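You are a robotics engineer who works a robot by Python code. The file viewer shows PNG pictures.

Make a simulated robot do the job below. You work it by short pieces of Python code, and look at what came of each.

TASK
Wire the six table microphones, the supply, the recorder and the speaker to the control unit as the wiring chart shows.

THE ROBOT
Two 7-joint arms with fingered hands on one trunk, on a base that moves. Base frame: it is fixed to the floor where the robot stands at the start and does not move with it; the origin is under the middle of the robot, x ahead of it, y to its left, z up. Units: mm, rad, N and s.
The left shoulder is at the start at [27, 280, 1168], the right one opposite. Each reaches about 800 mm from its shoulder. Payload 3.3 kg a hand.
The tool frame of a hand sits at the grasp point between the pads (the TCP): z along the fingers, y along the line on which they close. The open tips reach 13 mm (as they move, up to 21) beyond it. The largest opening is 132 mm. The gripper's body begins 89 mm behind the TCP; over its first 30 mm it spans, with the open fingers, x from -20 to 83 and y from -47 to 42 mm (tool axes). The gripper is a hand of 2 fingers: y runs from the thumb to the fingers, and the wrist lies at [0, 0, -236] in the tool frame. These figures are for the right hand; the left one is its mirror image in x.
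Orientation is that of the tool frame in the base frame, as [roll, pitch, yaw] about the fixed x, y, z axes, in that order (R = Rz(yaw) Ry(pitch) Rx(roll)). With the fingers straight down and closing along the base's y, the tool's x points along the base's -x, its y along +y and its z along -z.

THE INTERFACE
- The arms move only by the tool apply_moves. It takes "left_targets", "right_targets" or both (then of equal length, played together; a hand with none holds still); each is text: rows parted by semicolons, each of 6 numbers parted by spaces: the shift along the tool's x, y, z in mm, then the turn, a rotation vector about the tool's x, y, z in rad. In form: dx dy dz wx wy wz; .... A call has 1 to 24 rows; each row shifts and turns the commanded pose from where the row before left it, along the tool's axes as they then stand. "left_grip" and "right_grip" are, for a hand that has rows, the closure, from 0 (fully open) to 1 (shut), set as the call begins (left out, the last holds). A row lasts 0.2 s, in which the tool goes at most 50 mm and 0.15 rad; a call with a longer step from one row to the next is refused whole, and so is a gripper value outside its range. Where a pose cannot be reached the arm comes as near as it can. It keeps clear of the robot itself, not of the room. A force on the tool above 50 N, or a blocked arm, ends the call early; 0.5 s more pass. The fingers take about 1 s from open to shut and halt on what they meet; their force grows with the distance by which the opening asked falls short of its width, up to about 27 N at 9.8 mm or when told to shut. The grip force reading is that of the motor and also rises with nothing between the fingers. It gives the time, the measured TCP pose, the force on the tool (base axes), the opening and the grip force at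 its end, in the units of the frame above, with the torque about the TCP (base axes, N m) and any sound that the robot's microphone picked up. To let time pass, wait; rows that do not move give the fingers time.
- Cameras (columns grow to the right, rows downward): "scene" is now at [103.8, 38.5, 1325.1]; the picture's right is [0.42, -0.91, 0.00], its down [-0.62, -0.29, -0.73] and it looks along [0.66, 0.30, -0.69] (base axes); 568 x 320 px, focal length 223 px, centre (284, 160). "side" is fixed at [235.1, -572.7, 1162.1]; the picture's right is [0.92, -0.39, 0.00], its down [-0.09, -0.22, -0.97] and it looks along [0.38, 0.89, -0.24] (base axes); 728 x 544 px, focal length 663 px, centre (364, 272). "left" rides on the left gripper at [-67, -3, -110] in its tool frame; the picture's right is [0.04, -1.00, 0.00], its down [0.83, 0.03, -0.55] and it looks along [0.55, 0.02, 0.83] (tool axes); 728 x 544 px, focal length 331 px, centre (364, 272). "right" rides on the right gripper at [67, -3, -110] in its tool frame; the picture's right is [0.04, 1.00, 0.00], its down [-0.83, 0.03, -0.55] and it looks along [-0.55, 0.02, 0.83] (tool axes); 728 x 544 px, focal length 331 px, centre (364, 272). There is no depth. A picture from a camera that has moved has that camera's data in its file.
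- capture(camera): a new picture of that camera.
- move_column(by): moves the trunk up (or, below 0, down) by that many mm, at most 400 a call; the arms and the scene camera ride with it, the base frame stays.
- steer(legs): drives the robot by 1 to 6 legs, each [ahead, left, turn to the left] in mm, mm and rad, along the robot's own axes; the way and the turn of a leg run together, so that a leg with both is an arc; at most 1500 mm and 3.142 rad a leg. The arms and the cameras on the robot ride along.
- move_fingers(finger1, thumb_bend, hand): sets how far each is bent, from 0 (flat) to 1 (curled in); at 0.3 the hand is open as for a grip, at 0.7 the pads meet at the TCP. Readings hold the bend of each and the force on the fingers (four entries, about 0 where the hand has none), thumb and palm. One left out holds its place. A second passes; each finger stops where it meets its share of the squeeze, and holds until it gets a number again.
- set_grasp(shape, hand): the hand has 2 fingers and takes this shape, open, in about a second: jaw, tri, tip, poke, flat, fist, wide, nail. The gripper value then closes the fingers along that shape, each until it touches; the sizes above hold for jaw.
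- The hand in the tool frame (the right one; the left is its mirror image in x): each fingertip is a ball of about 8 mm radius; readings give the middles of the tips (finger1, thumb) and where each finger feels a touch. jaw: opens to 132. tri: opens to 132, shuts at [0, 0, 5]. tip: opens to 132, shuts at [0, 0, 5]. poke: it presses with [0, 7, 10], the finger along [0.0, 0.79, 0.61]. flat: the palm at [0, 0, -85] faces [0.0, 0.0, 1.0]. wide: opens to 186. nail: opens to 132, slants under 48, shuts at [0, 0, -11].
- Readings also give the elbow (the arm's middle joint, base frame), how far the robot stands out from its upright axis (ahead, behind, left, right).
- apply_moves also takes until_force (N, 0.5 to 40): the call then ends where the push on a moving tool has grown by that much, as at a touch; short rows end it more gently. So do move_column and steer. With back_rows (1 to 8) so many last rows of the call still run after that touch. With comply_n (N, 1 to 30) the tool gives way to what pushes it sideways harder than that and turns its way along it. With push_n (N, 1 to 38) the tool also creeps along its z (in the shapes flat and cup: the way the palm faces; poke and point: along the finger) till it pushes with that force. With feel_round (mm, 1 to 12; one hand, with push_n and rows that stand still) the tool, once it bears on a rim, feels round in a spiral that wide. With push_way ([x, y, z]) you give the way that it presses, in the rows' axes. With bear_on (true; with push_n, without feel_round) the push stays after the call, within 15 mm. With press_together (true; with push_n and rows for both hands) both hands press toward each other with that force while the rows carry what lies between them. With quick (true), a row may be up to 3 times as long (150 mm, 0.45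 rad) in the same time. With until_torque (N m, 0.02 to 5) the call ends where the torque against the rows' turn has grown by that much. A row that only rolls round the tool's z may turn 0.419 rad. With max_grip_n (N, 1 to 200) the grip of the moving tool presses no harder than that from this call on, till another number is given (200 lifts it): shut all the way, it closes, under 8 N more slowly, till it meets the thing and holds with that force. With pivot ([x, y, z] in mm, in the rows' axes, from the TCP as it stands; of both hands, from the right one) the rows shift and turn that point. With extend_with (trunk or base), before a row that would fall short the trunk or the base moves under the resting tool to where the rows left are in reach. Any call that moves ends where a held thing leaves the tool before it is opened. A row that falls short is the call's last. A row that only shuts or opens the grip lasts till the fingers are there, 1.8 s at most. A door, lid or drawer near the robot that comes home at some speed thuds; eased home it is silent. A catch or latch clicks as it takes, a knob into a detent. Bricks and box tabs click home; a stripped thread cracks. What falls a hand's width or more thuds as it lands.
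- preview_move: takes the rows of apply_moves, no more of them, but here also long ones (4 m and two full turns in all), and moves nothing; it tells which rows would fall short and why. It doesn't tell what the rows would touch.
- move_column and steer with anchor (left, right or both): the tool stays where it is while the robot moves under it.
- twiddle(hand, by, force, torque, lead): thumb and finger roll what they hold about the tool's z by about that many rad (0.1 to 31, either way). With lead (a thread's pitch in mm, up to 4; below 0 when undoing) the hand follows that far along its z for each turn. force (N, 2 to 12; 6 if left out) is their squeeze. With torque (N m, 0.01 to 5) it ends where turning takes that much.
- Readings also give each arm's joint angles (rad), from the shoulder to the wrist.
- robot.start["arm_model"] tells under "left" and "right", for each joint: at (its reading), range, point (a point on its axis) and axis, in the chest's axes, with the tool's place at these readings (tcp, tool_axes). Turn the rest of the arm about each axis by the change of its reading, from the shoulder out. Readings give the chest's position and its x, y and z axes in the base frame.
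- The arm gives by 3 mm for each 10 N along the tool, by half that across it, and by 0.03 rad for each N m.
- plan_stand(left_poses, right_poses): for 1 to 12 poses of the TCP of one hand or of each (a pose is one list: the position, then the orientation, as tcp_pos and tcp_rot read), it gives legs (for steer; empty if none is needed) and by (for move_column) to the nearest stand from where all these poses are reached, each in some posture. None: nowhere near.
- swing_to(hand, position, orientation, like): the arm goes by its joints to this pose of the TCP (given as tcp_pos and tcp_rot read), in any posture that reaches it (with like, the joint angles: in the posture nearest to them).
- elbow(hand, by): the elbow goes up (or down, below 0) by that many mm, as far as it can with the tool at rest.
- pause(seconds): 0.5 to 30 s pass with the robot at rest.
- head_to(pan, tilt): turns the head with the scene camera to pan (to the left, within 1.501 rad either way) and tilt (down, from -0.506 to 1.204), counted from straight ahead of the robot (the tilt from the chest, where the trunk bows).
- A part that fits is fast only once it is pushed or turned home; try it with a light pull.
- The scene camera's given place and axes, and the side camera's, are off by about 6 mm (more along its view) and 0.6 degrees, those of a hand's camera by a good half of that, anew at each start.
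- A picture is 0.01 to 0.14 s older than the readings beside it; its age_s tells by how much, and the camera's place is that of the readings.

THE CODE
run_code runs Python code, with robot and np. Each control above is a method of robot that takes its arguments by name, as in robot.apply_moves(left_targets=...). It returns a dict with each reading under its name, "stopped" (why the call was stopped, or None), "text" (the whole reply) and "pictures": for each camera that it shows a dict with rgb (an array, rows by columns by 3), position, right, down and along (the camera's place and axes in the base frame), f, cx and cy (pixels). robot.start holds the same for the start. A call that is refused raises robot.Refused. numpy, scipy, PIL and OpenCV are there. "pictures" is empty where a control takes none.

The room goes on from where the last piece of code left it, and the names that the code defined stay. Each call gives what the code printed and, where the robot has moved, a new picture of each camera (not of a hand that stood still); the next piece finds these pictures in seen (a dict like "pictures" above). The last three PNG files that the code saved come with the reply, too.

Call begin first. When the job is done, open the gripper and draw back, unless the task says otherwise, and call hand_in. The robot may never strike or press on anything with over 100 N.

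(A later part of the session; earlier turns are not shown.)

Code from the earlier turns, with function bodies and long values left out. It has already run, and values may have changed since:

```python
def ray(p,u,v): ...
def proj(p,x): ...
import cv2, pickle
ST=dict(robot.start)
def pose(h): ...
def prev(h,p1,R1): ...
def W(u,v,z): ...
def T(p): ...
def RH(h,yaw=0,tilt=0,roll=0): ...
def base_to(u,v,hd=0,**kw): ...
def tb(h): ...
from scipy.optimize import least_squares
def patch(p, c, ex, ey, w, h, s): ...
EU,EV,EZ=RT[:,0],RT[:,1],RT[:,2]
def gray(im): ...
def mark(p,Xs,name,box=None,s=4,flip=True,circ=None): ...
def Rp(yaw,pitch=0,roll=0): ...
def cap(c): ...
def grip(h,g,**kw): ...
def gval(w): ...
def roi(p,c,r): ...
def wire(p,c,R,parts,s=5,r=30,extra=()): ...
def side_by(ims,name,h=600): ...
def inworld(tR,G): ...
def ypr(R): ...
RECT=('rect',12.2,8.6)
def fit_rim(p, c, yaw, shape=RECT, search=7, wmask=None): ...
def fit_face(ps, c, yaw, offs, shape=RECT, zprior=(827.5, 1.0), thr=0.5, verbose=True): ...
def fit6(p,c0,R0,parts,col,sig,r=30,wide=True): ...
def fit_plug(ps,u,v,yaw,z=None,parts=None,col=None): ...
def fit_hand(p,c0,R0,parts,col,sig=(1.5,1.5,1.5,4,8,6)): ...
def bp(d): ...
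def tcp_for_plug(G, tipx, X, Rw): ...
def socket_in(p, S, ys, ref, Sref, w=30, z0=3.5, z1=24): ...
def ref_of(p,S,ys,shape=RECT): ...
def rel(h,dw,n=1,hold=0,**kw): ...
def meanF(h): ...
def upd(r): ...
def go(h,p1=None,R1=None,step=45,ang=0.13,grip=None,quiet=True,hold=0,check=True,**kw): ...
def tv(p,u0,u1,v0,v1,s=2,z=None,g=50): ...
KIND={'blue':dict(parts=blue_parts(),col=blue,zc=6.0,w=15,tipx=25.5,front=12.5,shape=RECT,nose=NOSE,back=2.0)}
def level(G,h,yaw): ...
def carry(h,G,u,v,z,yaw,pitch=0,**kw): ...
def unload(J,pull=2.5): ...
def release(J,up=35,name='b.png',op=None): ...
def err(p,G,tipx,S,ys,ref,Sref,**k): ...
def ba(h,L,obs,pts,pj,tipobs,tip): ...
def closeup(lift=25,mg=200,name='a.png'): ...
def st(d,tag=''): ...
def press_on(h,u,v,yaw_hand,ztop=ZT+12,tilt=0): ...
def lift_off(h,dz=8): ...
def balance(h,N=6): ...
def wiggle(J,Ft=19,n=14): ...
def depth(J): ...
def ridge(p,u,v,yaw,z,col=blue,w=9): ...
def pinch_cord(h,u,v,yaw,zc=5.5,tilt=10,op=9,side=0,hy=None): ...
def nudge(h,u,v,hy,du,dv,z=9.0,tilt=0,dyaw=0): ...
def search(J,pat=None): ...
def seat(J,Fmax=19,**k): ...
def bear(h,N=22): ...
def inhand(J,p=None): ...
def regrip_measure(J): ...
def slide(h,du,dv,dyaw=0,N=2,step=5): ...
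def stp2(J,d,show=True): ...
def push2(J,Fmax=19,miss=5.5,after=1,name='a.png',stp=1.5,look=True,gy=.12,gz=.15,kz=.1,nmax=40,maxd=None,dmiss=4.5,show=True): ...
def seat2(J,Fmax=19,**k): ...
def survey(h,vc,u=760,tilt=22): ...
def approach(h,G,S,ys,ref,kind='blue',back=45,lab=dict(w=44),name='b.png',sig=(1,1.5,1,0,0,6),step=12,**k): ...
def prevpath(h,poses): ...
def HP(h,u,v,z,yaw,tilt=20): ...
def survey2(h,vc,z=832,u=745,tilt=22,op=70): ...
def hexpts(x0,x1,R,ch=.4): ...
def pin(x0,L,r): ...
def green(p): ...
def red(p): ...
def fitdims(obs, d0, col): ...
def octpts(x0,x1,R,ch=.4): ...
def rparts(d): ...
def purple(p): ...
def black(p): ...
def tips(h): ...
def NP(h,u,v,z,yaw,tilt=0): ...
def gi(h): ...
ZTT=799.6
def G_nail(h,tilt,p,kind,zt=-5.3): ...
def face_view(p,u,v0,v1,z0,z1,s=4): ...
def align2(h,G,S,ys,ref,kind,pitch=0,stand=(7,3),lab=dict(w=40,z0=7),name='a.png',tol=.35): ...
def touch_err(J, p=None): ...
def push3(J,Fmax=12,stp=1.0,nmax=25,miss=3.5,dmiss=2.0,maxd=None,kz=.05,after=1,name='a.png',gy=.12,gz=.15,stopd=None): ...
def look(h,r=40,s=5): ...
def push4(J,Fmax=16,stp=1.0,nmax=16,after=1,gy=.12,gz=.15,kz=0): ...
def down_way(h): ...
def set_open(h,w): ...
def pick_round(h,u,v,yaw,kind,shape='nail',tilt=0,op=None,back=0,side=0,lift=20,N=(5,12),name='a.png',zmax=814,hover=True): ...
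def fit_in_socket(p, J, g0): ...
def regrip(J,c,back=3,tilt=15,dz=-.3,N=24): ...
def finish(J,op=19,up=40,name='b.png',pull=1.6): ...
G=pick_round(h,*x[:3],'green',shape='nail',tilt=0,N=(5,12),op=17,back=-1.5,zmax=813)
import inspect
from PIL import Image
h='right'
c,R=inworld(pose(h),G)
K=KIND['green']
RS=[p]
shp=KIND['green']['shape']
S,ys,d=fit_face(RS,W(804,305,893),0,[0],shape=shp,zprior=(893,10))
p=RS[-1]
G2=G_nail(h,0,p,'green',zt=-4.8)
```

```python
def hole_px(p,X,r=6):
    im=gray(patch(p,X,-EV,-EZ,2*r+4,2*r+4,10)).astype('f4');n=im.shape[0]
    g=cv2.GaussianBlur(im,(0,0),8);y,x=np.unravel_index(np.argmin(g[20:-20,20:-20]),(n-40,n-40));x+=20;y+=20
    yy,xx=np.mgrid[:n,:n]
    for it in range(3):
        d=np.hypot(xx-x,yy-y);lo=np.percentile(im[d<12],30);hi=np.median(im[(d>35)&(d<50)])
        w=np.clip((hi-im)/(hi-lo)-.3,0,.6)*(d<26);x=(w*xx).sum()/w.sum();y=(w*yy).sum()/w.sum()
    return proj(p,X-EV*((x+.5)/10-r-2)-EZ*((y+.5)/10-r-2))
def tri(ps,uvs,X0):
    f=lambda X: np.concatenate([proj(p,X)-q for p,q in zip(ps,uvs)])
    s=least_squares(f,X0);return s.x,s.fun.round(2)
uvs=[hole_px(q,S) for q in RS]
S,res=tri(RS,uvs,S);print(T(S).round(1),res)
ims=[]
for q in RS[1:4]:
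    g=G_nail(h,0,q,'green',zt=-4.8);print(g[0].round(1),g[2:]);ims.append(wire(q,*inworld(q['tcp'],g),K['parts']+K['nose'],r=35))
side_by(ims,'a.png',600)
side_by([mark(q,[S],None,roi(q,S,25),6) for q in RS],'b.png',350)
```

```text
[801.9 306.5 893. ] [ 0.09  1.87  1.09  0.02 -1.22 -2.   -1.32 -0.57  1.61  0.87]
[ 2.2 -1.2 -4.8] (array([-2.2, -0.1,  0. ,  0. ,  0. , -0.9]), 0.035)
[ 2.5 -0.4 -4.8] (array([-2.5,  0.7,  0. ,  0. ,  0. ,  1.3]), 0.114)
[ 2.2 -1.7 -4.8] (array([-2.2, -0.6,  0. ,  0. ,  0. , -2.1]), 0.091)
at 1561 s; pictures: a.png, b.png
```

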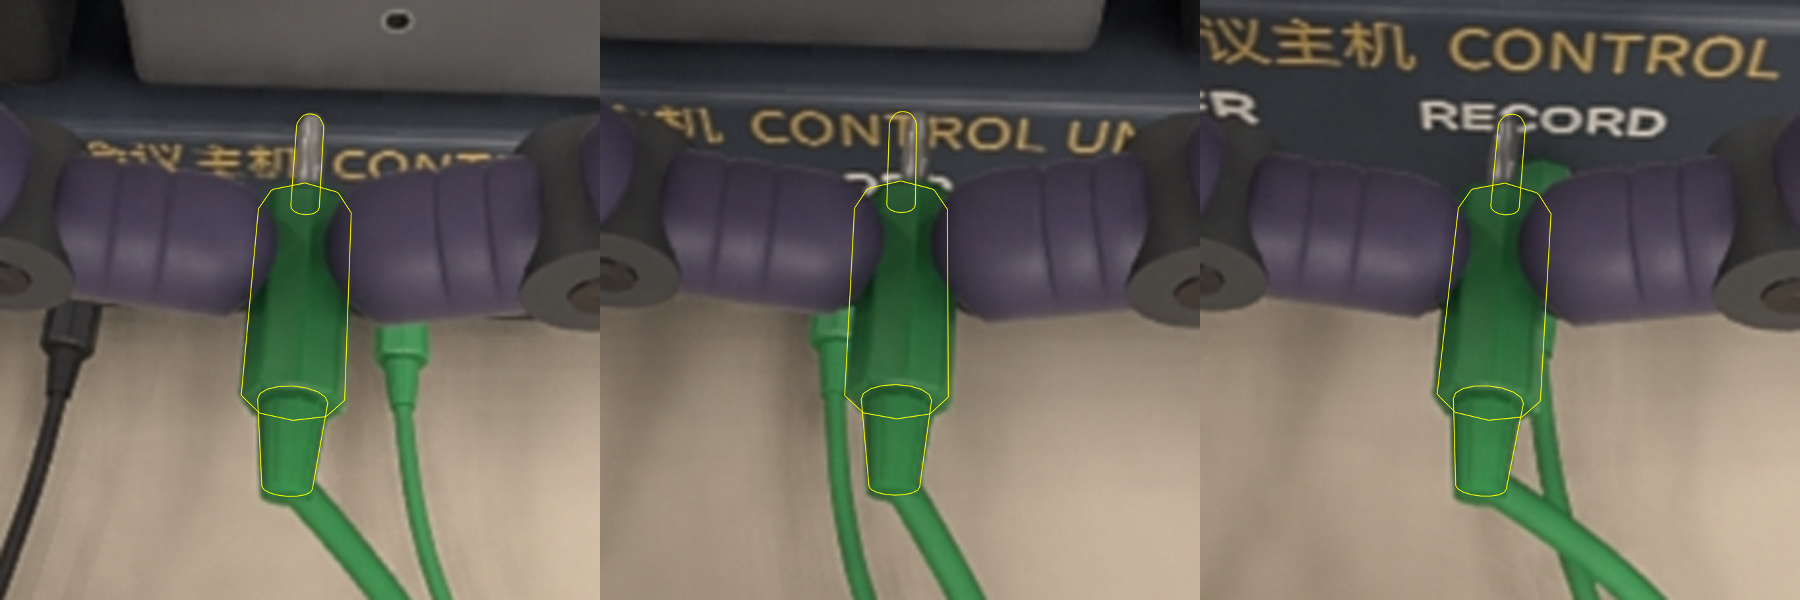

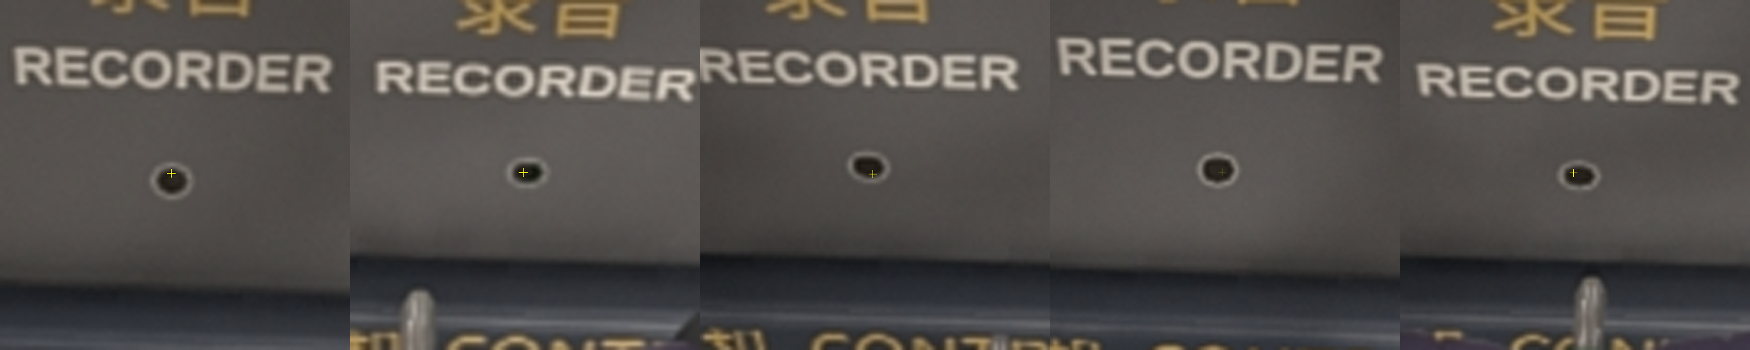

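```python
G=G_nail(h,0,RS[1],'green',zt=-4.8)
_ref_of0=ref_of
def ref_of(p,S,ys,shape=RECT):
    if shape[0]!='hole': return _ref_of0(p,S,ys,shape)
    o,d=ray(p,*hole_px(p,S));n=Rp(ys)[:,0]
    return o+d*((S-o)@n)/(d@n)
KIND['green']['shape']=('hole',2.15)
S=W(802.8,306.5,892.2);SRC=S
print(prev(h,*tcp_for_plug(G,27,S+EU*15,Rp(0)))[:200])
carry(h,G,755,306.5,892.2,0,0,step=8,hold=4)
ref=cap(h)
J=align2(h,G,S,0,ref,'green',pitch=0,stand=(8,4),lab=dict(w=40,z0=10))
```

```text
every row is in reach
right fingertips at the last pose, as now bent (base frame): [[745.0, 416.0, 897.0], [748.0, 394.0, 898.0]]
align [-8.6  2.  -0.3] 0.98
align [-9.   0.2  0.2] 0.98
align [-9.   0.2  0.2] 0.98
align [-4.5 -0.   0.4] 0.96
align [-4.4 -0.1  0.4] 0.96
align [-3.7  0.2 -1. ] 0.96
align [-3.2  0.2 -0.8] 0.98
at 1569 s; pictures: scene, right, side, a.png
```

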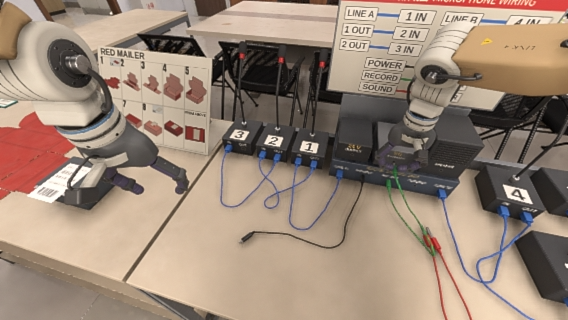

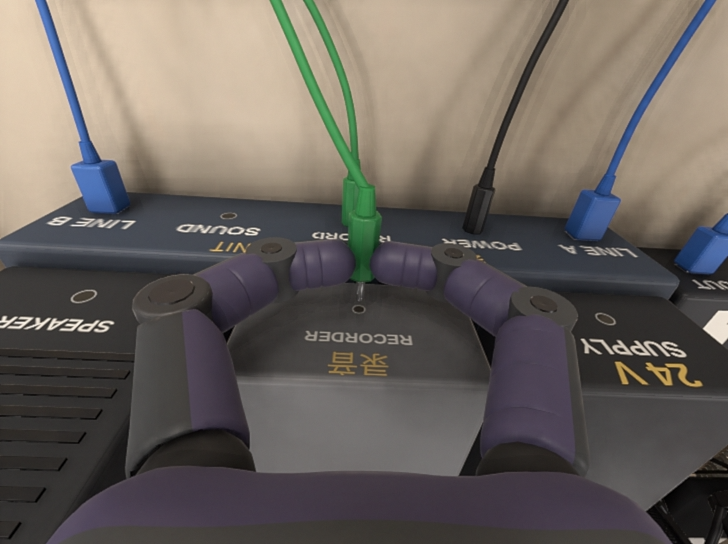

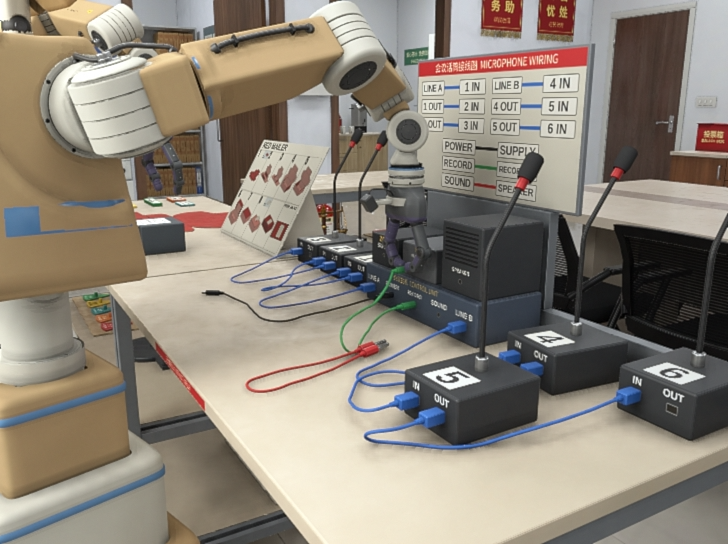

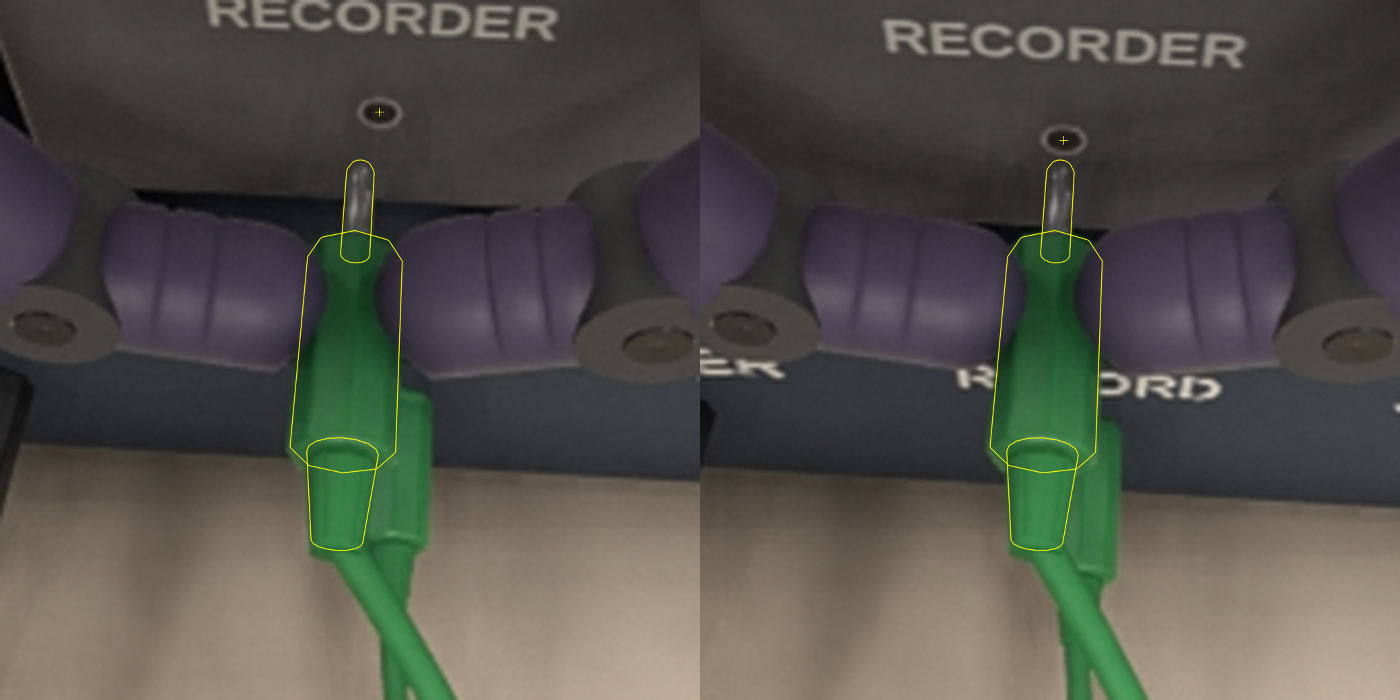

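```python
rel(h,[0,0,.4],1,2)
push3(J,Fmax=4,miss=1.8,dmiss=3,stopd=10,nmax=18)
```

```text
[-2.7 -0.5  2. ] F [-0.1 -0.  -0.2] e [-2.  -0.2  1.1] if touching [-0.  -0.1 -1.4] 0.95 op 4.5
[-1.4  0.9  1.3] F [-0.2 -0.2 -0. ] e [-1.1  0.3  1. ] if touching [ 0.   0.3 -0.4] 0.94 op 4.5
[-1.3  0.8  1.4] F [0.  0.2 0.1] e [-1.1  0.2  1.1] if touching [ 0.   0.3 -0.3] 0.93 op 4.5
[ 0.  -1.   0.4] F [ 0.1 -0.1 -0.3] e [ 0.6 -0.4  0.2] if touching [ 0.  -0.4  0.9] 0.95 op 4.6
[ 0.7 -0.6  0.2] F [-0.6  0.2 -0.1] e [ 1.  -0.9  0.3] if touching [-0.  -1.   1.6] 0.94 op 4.6
[3.3 0.  1.1] F [-0.6  0.4 -0.5] e [3.  0.2 0.2] if touching [0. 0. 4.] 0.95 op 4.6
[ 3.3 -0.1  1.1] F [-1.   0.2 -0.6] e [3.  0.1 0.2] if touching [-0.  0.  4.] 0.95 op 4.6
[3.9 0.5 1.2] F [-2.6 -0.6 -0.4] e [4.3 0.5 0.8] if touching [-0.   0.3  6.4] 0.95 op 4.6
[4.  0.5 1.1] F [-2.7  0.1 -1.1] e [4.8 0.3 1.2] if touching [-0.   0.   7.4] 0.93 op 4.6
[ 6.7 -0.2  0.6] F [-2.1  0.5 -0.4] e [6.7 0.2 1. ] if touching [-0.  -0.1  9.9] 0.9 op 4.6
[ 7.  -0.3  0.4] F [-2.5  0.8  0. ] e [7.3 0.1 0.7] if touching [ 0.  -0.2 10.5] 0.88 op 4.6
[7.5 0.  0.2] F [-2.5 -0.8  0.5] e [7.8 0.4 0.4] if touching [-0.   0.1 11. ] 0.88 op 4.5
[ 7.3 -0.3  1.1] F [-3.2  0.2  0.8] e [ 9.   0.3 -0.6] if touching [ 0.  -0.2 11.8] 0.88 op 4.5
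[ 9.5 -0.1  0.1] F [-5.6  0.7  1.2] e [10.2  0.2 -0.8] if touching [-0.  -0.2 13.1] 0.87 op 4.6
end: force snap False
at 1582 s; pictures: scene, right, side, a.png
```

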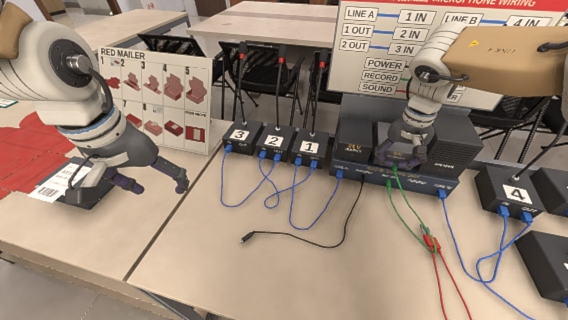

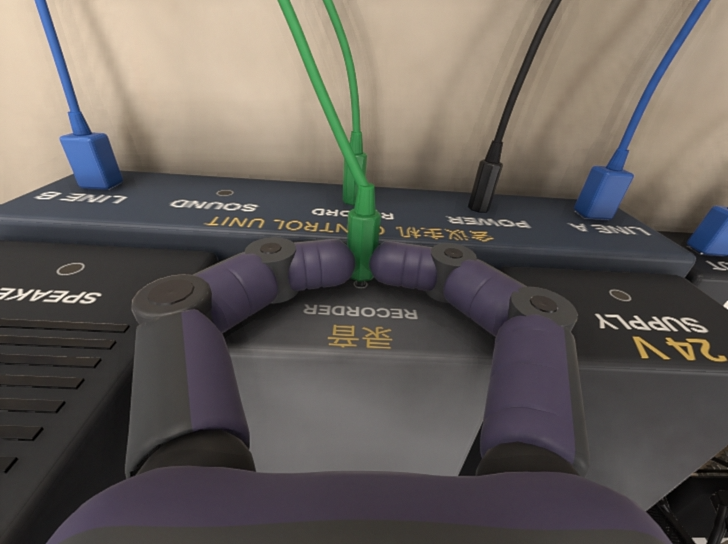

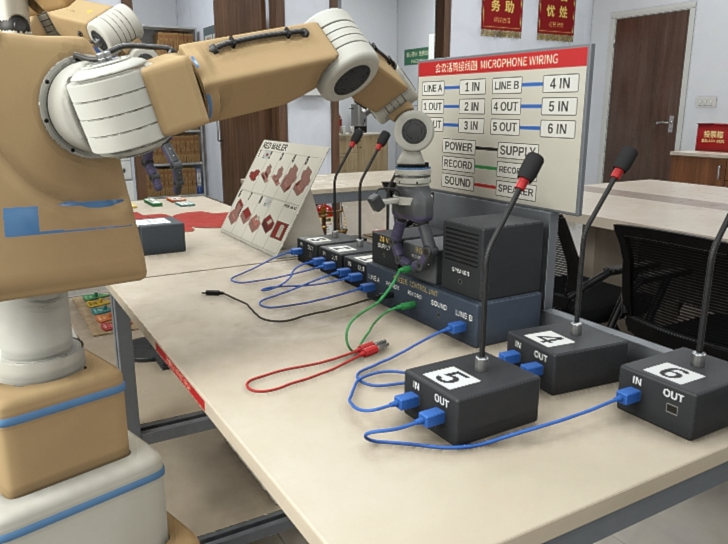

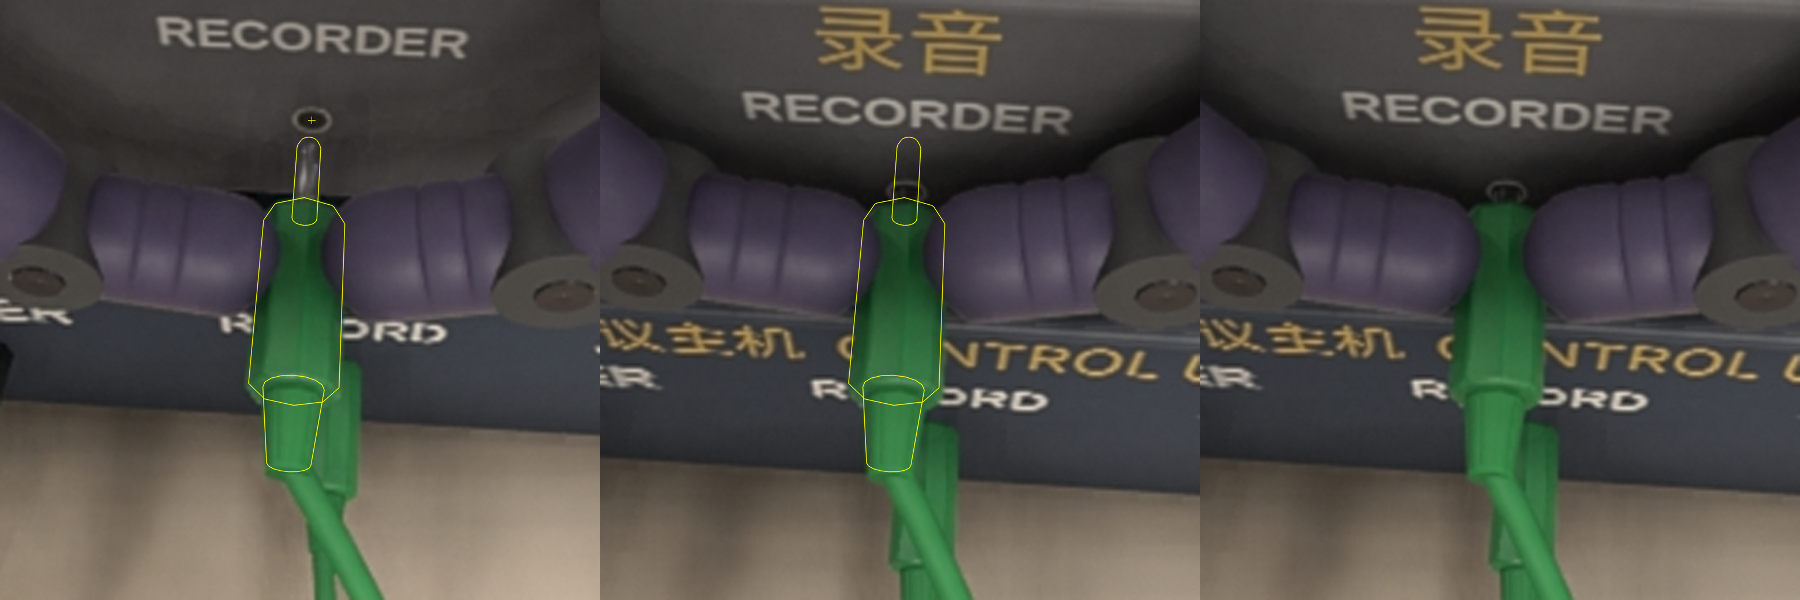

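```python
rel(h,-EU*1.2,1,3);print(T(meanF(h)).round(1))
grip(h,gval(20),max_grip_n=200);upd(robot.pause(seconds=.8));gi(h)
p=cap(h);x,e,c,R,sc=fit_in_socket(p,J,5);print(x,e,sc,T(c).round(1))
side_by([wire(p,c,R,K['parts'],r=35),mark(p,[],None,roi(p,c,35),5)],'a.png')
```

```text
[-2.1 -0.4  1.2]
tips [787.5 307.4 898.4] [[0.1, 17.8, -10.7], [0.2, -18.3, -11.6]] touch None ff [0.1, 0.0, 0.0, 0.0, 0.1, 0.1] open 19.9 gf 0.0 F [ 0.1 -0.1  0.2]
[ 6.4  0.4 -6.6] 0.102 0.94 [783.8 306.9 895. ]
at 1585 s; pictures: scene, right, side, a.png
```

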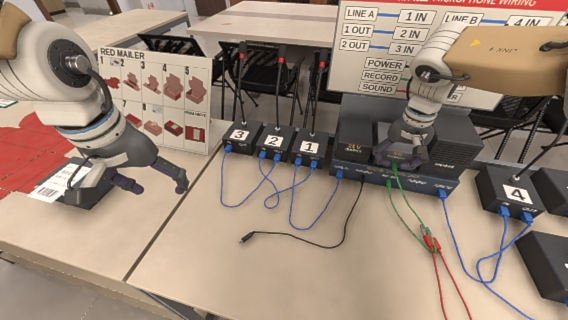

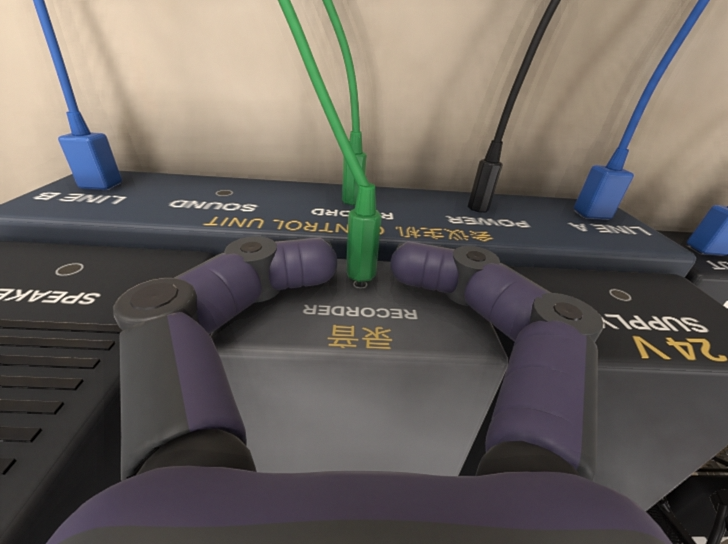

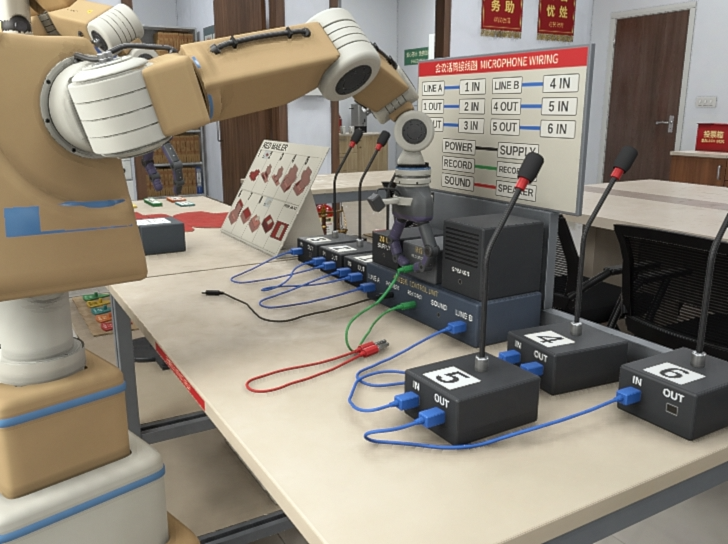

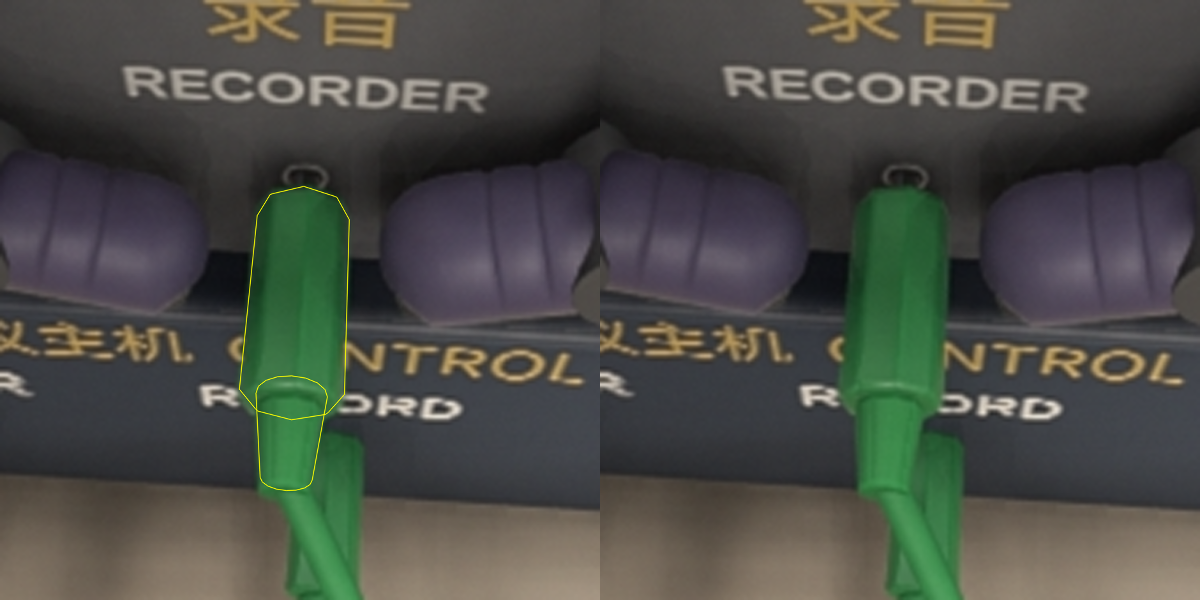

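```python
c=W(784,306.9,893)
ims=regrip(J,c);side_by(ims,'a.png');print(T(meanF(h)).round(1))
```

```text
tips [780.6 305.3 893.2] [[0.2, 12.3, -10.8], [-0.4, -12.8, -11.8]] touch [[-0.5, 5.3, -11.5], [-0.5, -5.8, -12.1]] ff [3.1, 0.0, 0.2, 0.0, 2.3, 0.0] open 8.9 gf 3.7 F [0.3 0.7 0.2]
tips [782.2 305.4 894.2] [[-0.1, 10.1, -12.5], [-0.1, -11.3, -12.5]] touch [[-0.4, 6.3, -12.3], [-0.1, -6.3, -12.1]] ff [20.7, 0.0, 0.1, 0.0, 19.9, 0.0] open 6.6 gf 23.9 F [ 0.3  0.8 -0.2]
[ 0.3  0.8 -0.2]
at 1591 s; pictures: scene, right, side, a.png
```

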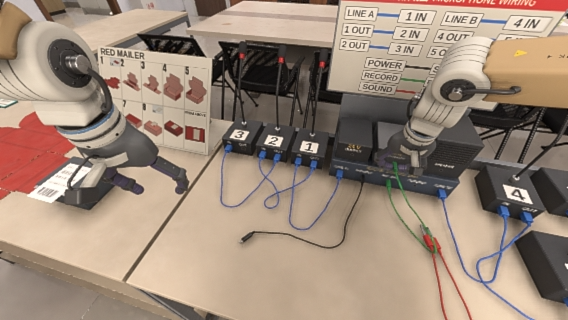

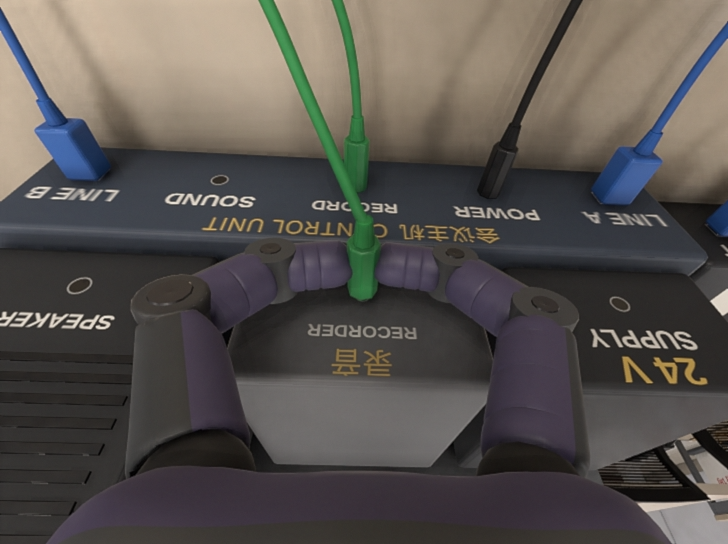

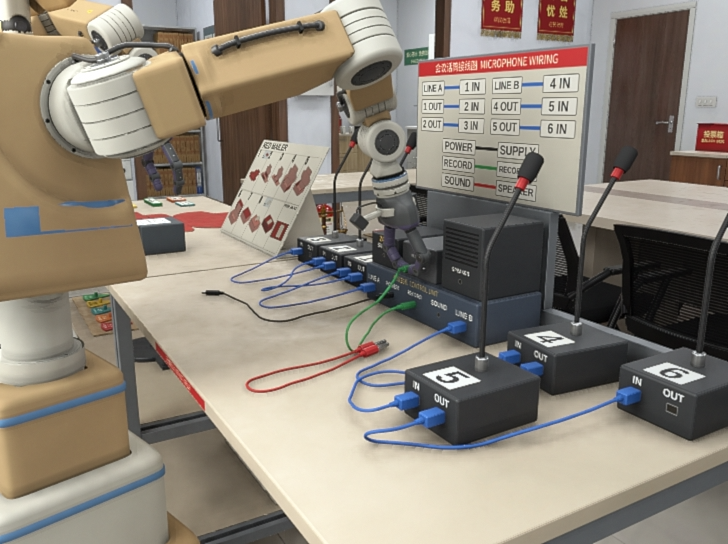

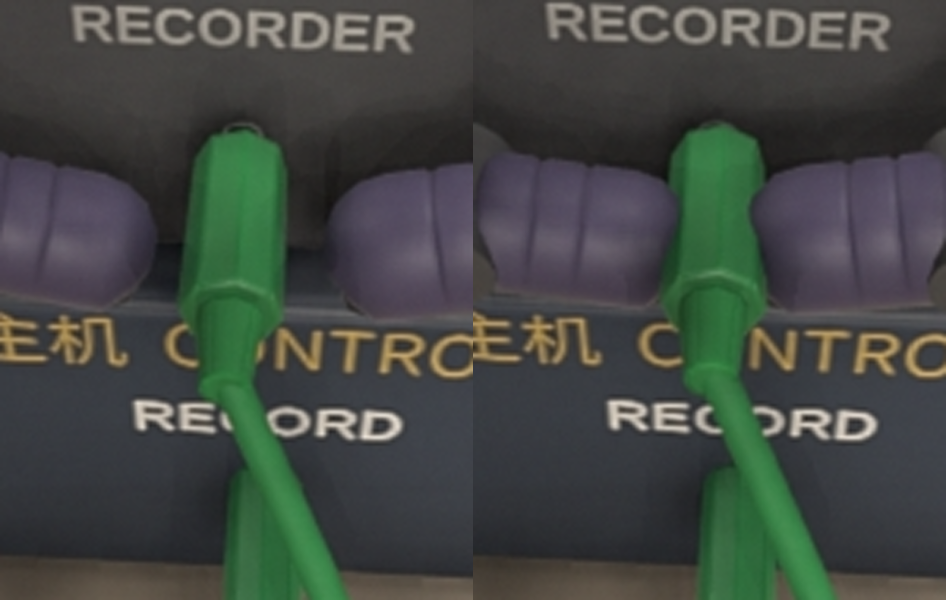

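```python
sn,why=push4(J,Fmax=14);side_by([look(h)],'a.png')
```

```text
[-20.3  -0.8   2.5] F [-1.3  0.5  0. ] op 6.6
[-20.7   0.1   3. ] F [-4.7  0.1  0.4] op 6.5
[-18.7  -1.1   2.6] F [-4.7  0.6 -0.1] op 6.5
[-17.8  -0.2   2.7] F [-4.1 -0.1  0.1] op 6.5
[-17.6  -0.5   2.2] F [-5.3  0.4 -0. ] op 6.6
[-16.   -0.2   2.1] F [-4.8 -0.2 -0.2] op 6.5
[-15.2   0.8   1.8] F [-5.2  0.2  0.3] op 6.6
[-15.    0.8   1.7] F [-5.6 -0.   0. ] op 6.6
[-13.   -0.5   1.6] F [-5.8 -0.1 -0.2] op 6.6
[-12.7  -0.3   2.4] F [-5.8  0.5 -0.1] op 6.6
[-12.7  -0.3   2.4] F [-5.6  0.1 -0.2] op 6.6
[-12.5   0.1   2.5] F [-6.8 -0.6 -0.1] op 6.5
[-10.7  -0.5   3. ] F [-9.5  0.4 -0.1] op 6.5
end near face False
at 1604 s; pictures: scene, right, side, a.png
```

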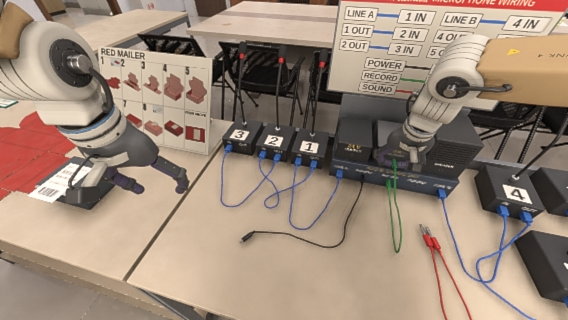

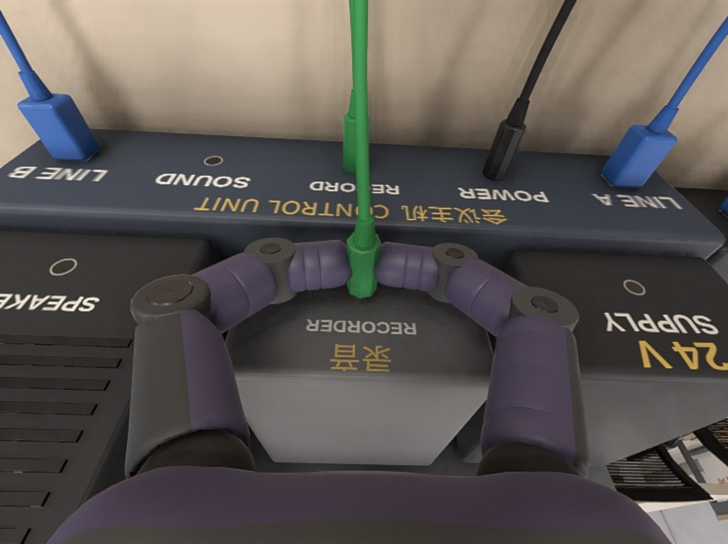

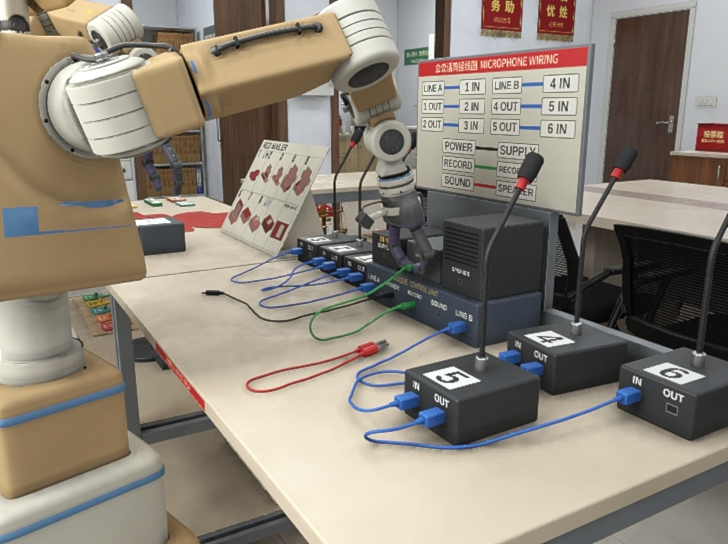

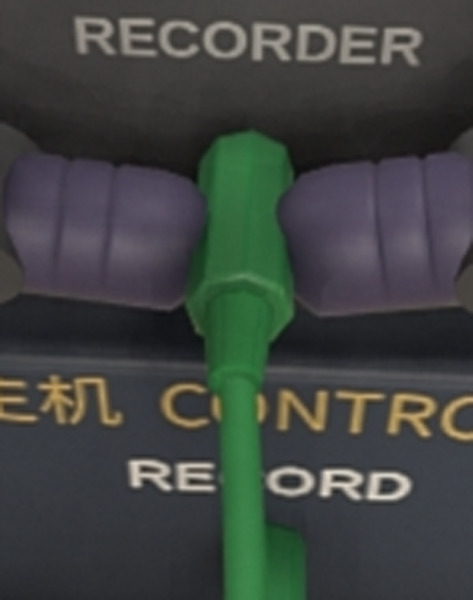

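```python
p=cap(h)
# recorder's shift: sight line of the label-derived socket point meets the known socket height
def box_shift(J,p):
    best=None
    for du in (0,4,8,12):
        X,sc=socket_in(p,J['S']+EU*du,0,J['ref'],J['Sref'],**J['lab'])
        if X is None: continue
        o=p['position'];d=X-o;Y=o+d*((J['S'][2]-o[2])/d[2])
        print(du,T(Y-J['S']).round(1),sc)
box_shift(J,p)
print(T(meanF(h)).round(1),ST[h+'_touch'],ST[h+'_finger forces'])
r=robot.capture(camera='side');im=r['pictures']['side']['rgb']
Image.fromarray(cv2.resize(np.ascontiguousarray(im[180:360,340:580]),None,fx=5,fy=5,interpolation=cv2.INTER_CUBIC)).save('a.png')
```

```text
4 [8.4 0.7 0. ] 0.83
8 [9.2 0.7 0. ] 0.96
12 [10.   0.7  0. ] 0.83
[-9.5  0.4 -0.1] [[-0.2, 5.3, -11.7], [0.6, -5.9, -11.3]] [20.9, 0.1, 0.0, 0.1, 21.0, 0.1]
at 1604 s; pictures: a.png
```

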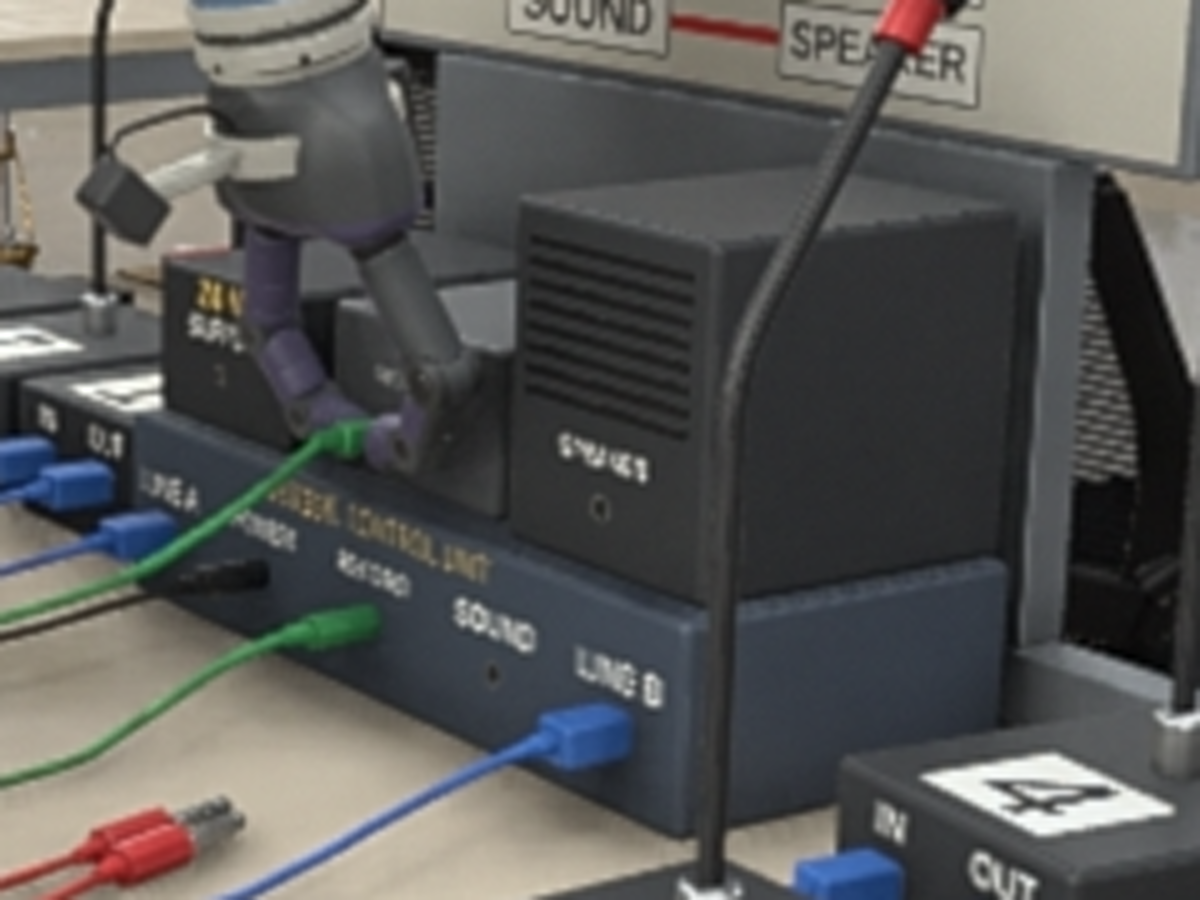

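```python
J['S']=J['S']+EU*8+EV*.5
sn,why=push4(J,Fmax=16);p=cap(h);box_shift(J,p);side_by([look(h)],'a.png')
```

```text
[-18.7  -1.    3. ] F [-9.5 -0.4  0.1] op 6.5
[-17.9   0.2   2.6] F [-10.    0.7  -1.9] op 6.5
   HEARD snap t 1606.2
[-17.   -0.8   2.6] F [-7.5  0.9 -0.2] op 6.5
[-15.8  -0.6   2.8] F [-7.3  0.1 -0. ] op 6.6
end snap True
0 [ 0.9 -0.1  0. ] 0.95
4 [ 1.7 -0.1  0. ] 0.81
8 [ 2.5 -0.5  0. ] 0.64
at 1607 s; pictures: scene, right, side, a.png
```

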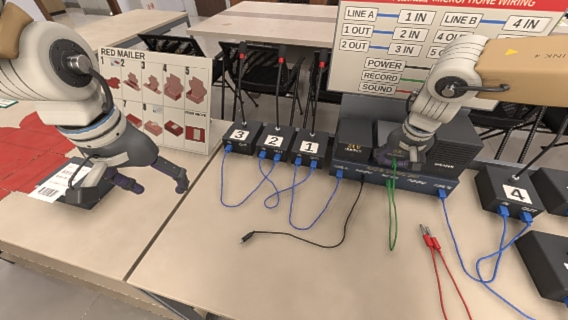

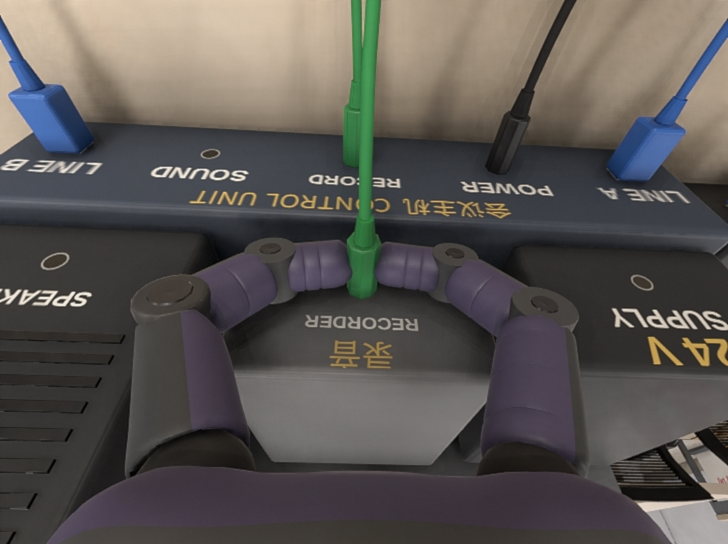

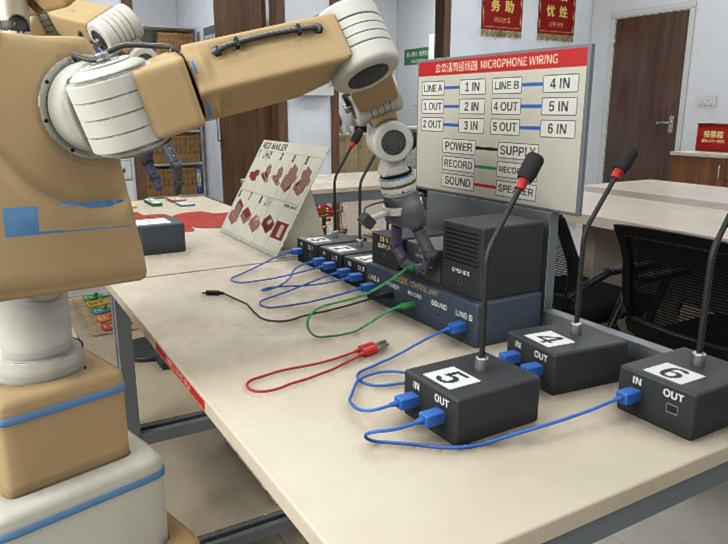

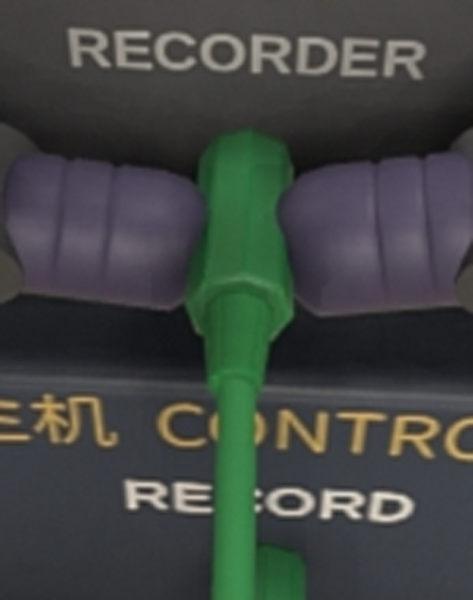

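```python
finish(J)
```

```text
[-15.5  -0.5   2.4] [-10.7  -0.8   1. ]
unload [[-11, -1, 1], [-4, -1, 0], [-3, 1, 0], [-2, 0, 1], [0, 0, 1], [4, 1, 1]]
[-16.8  -0.8   1.1]
gap,yaw,pitch [-1.3  0.5 10.9] 0.071 0.97
at 1617 s; pictures: scene, right, side, b.png
```

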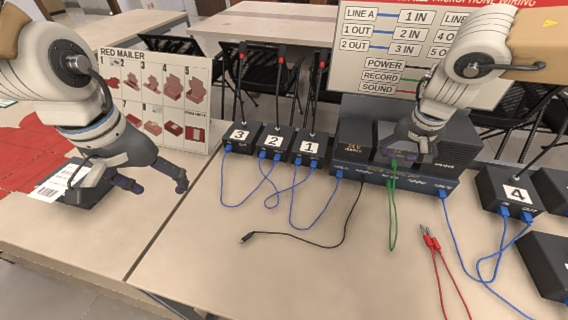

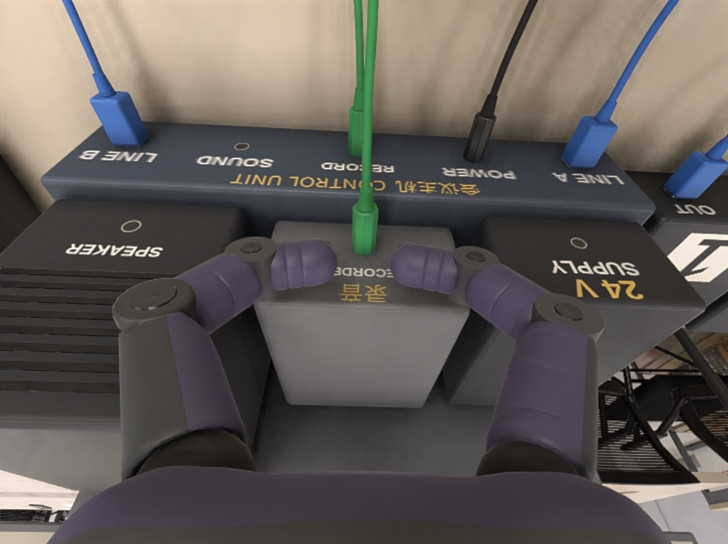

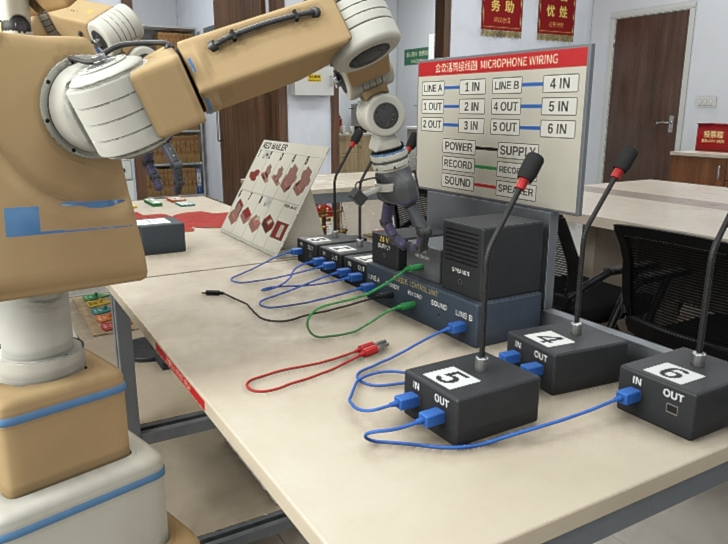

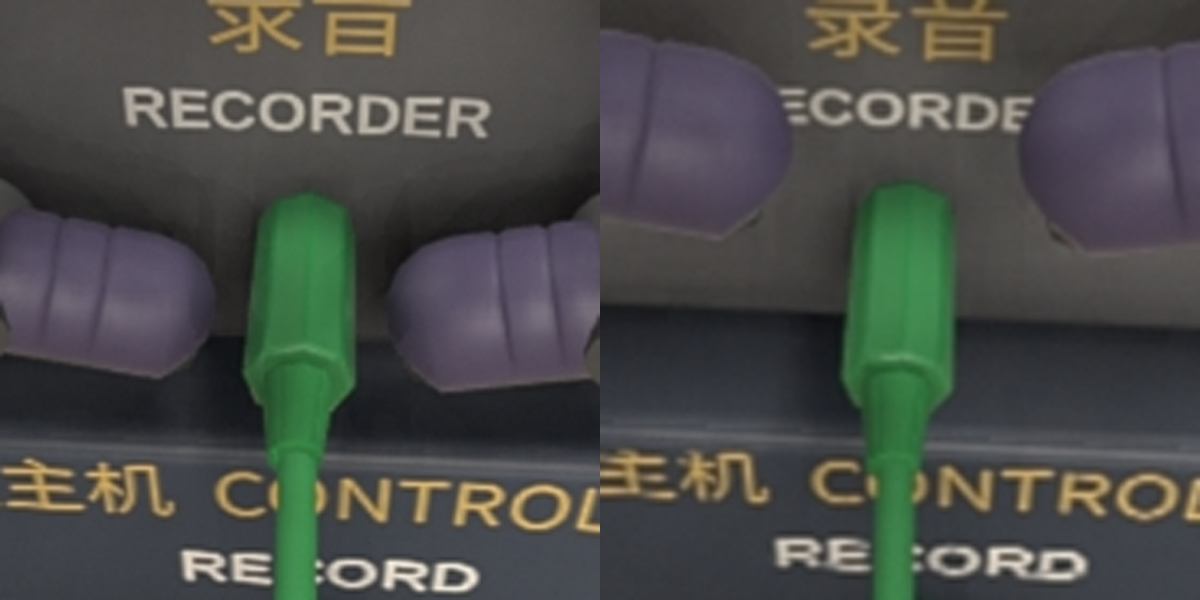

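```python
go(h,W(720,290,935),RH(h,0,15),step=20,hold=3);pA=cap(h)
go(h,W(620,210,905),RH(h,5,0),step=25,hold=4);p=cap(h)
Kr=KIND['red']
Image.fromarray(tv(p,480,760,60,340,3)).save('a.png')
for g in((642,216,9),(642,197,16)):
    print(fit_plug([p],*g,ZTT+6.4,Kr['parts'],Kr['col']))
ps=cap('scene');Image.fromarray(tv(ps,360,820,-40,760,1.6)).save('b.png')
```

```text
(array([643.19, 211.73,  12.5 , 806.  ]), 0.141)
(array([644.39, 206.93,  50.7 , 806.  ]), 0.208)
at 1620 s; pictures: scene, right, side, a.png, b.png
```

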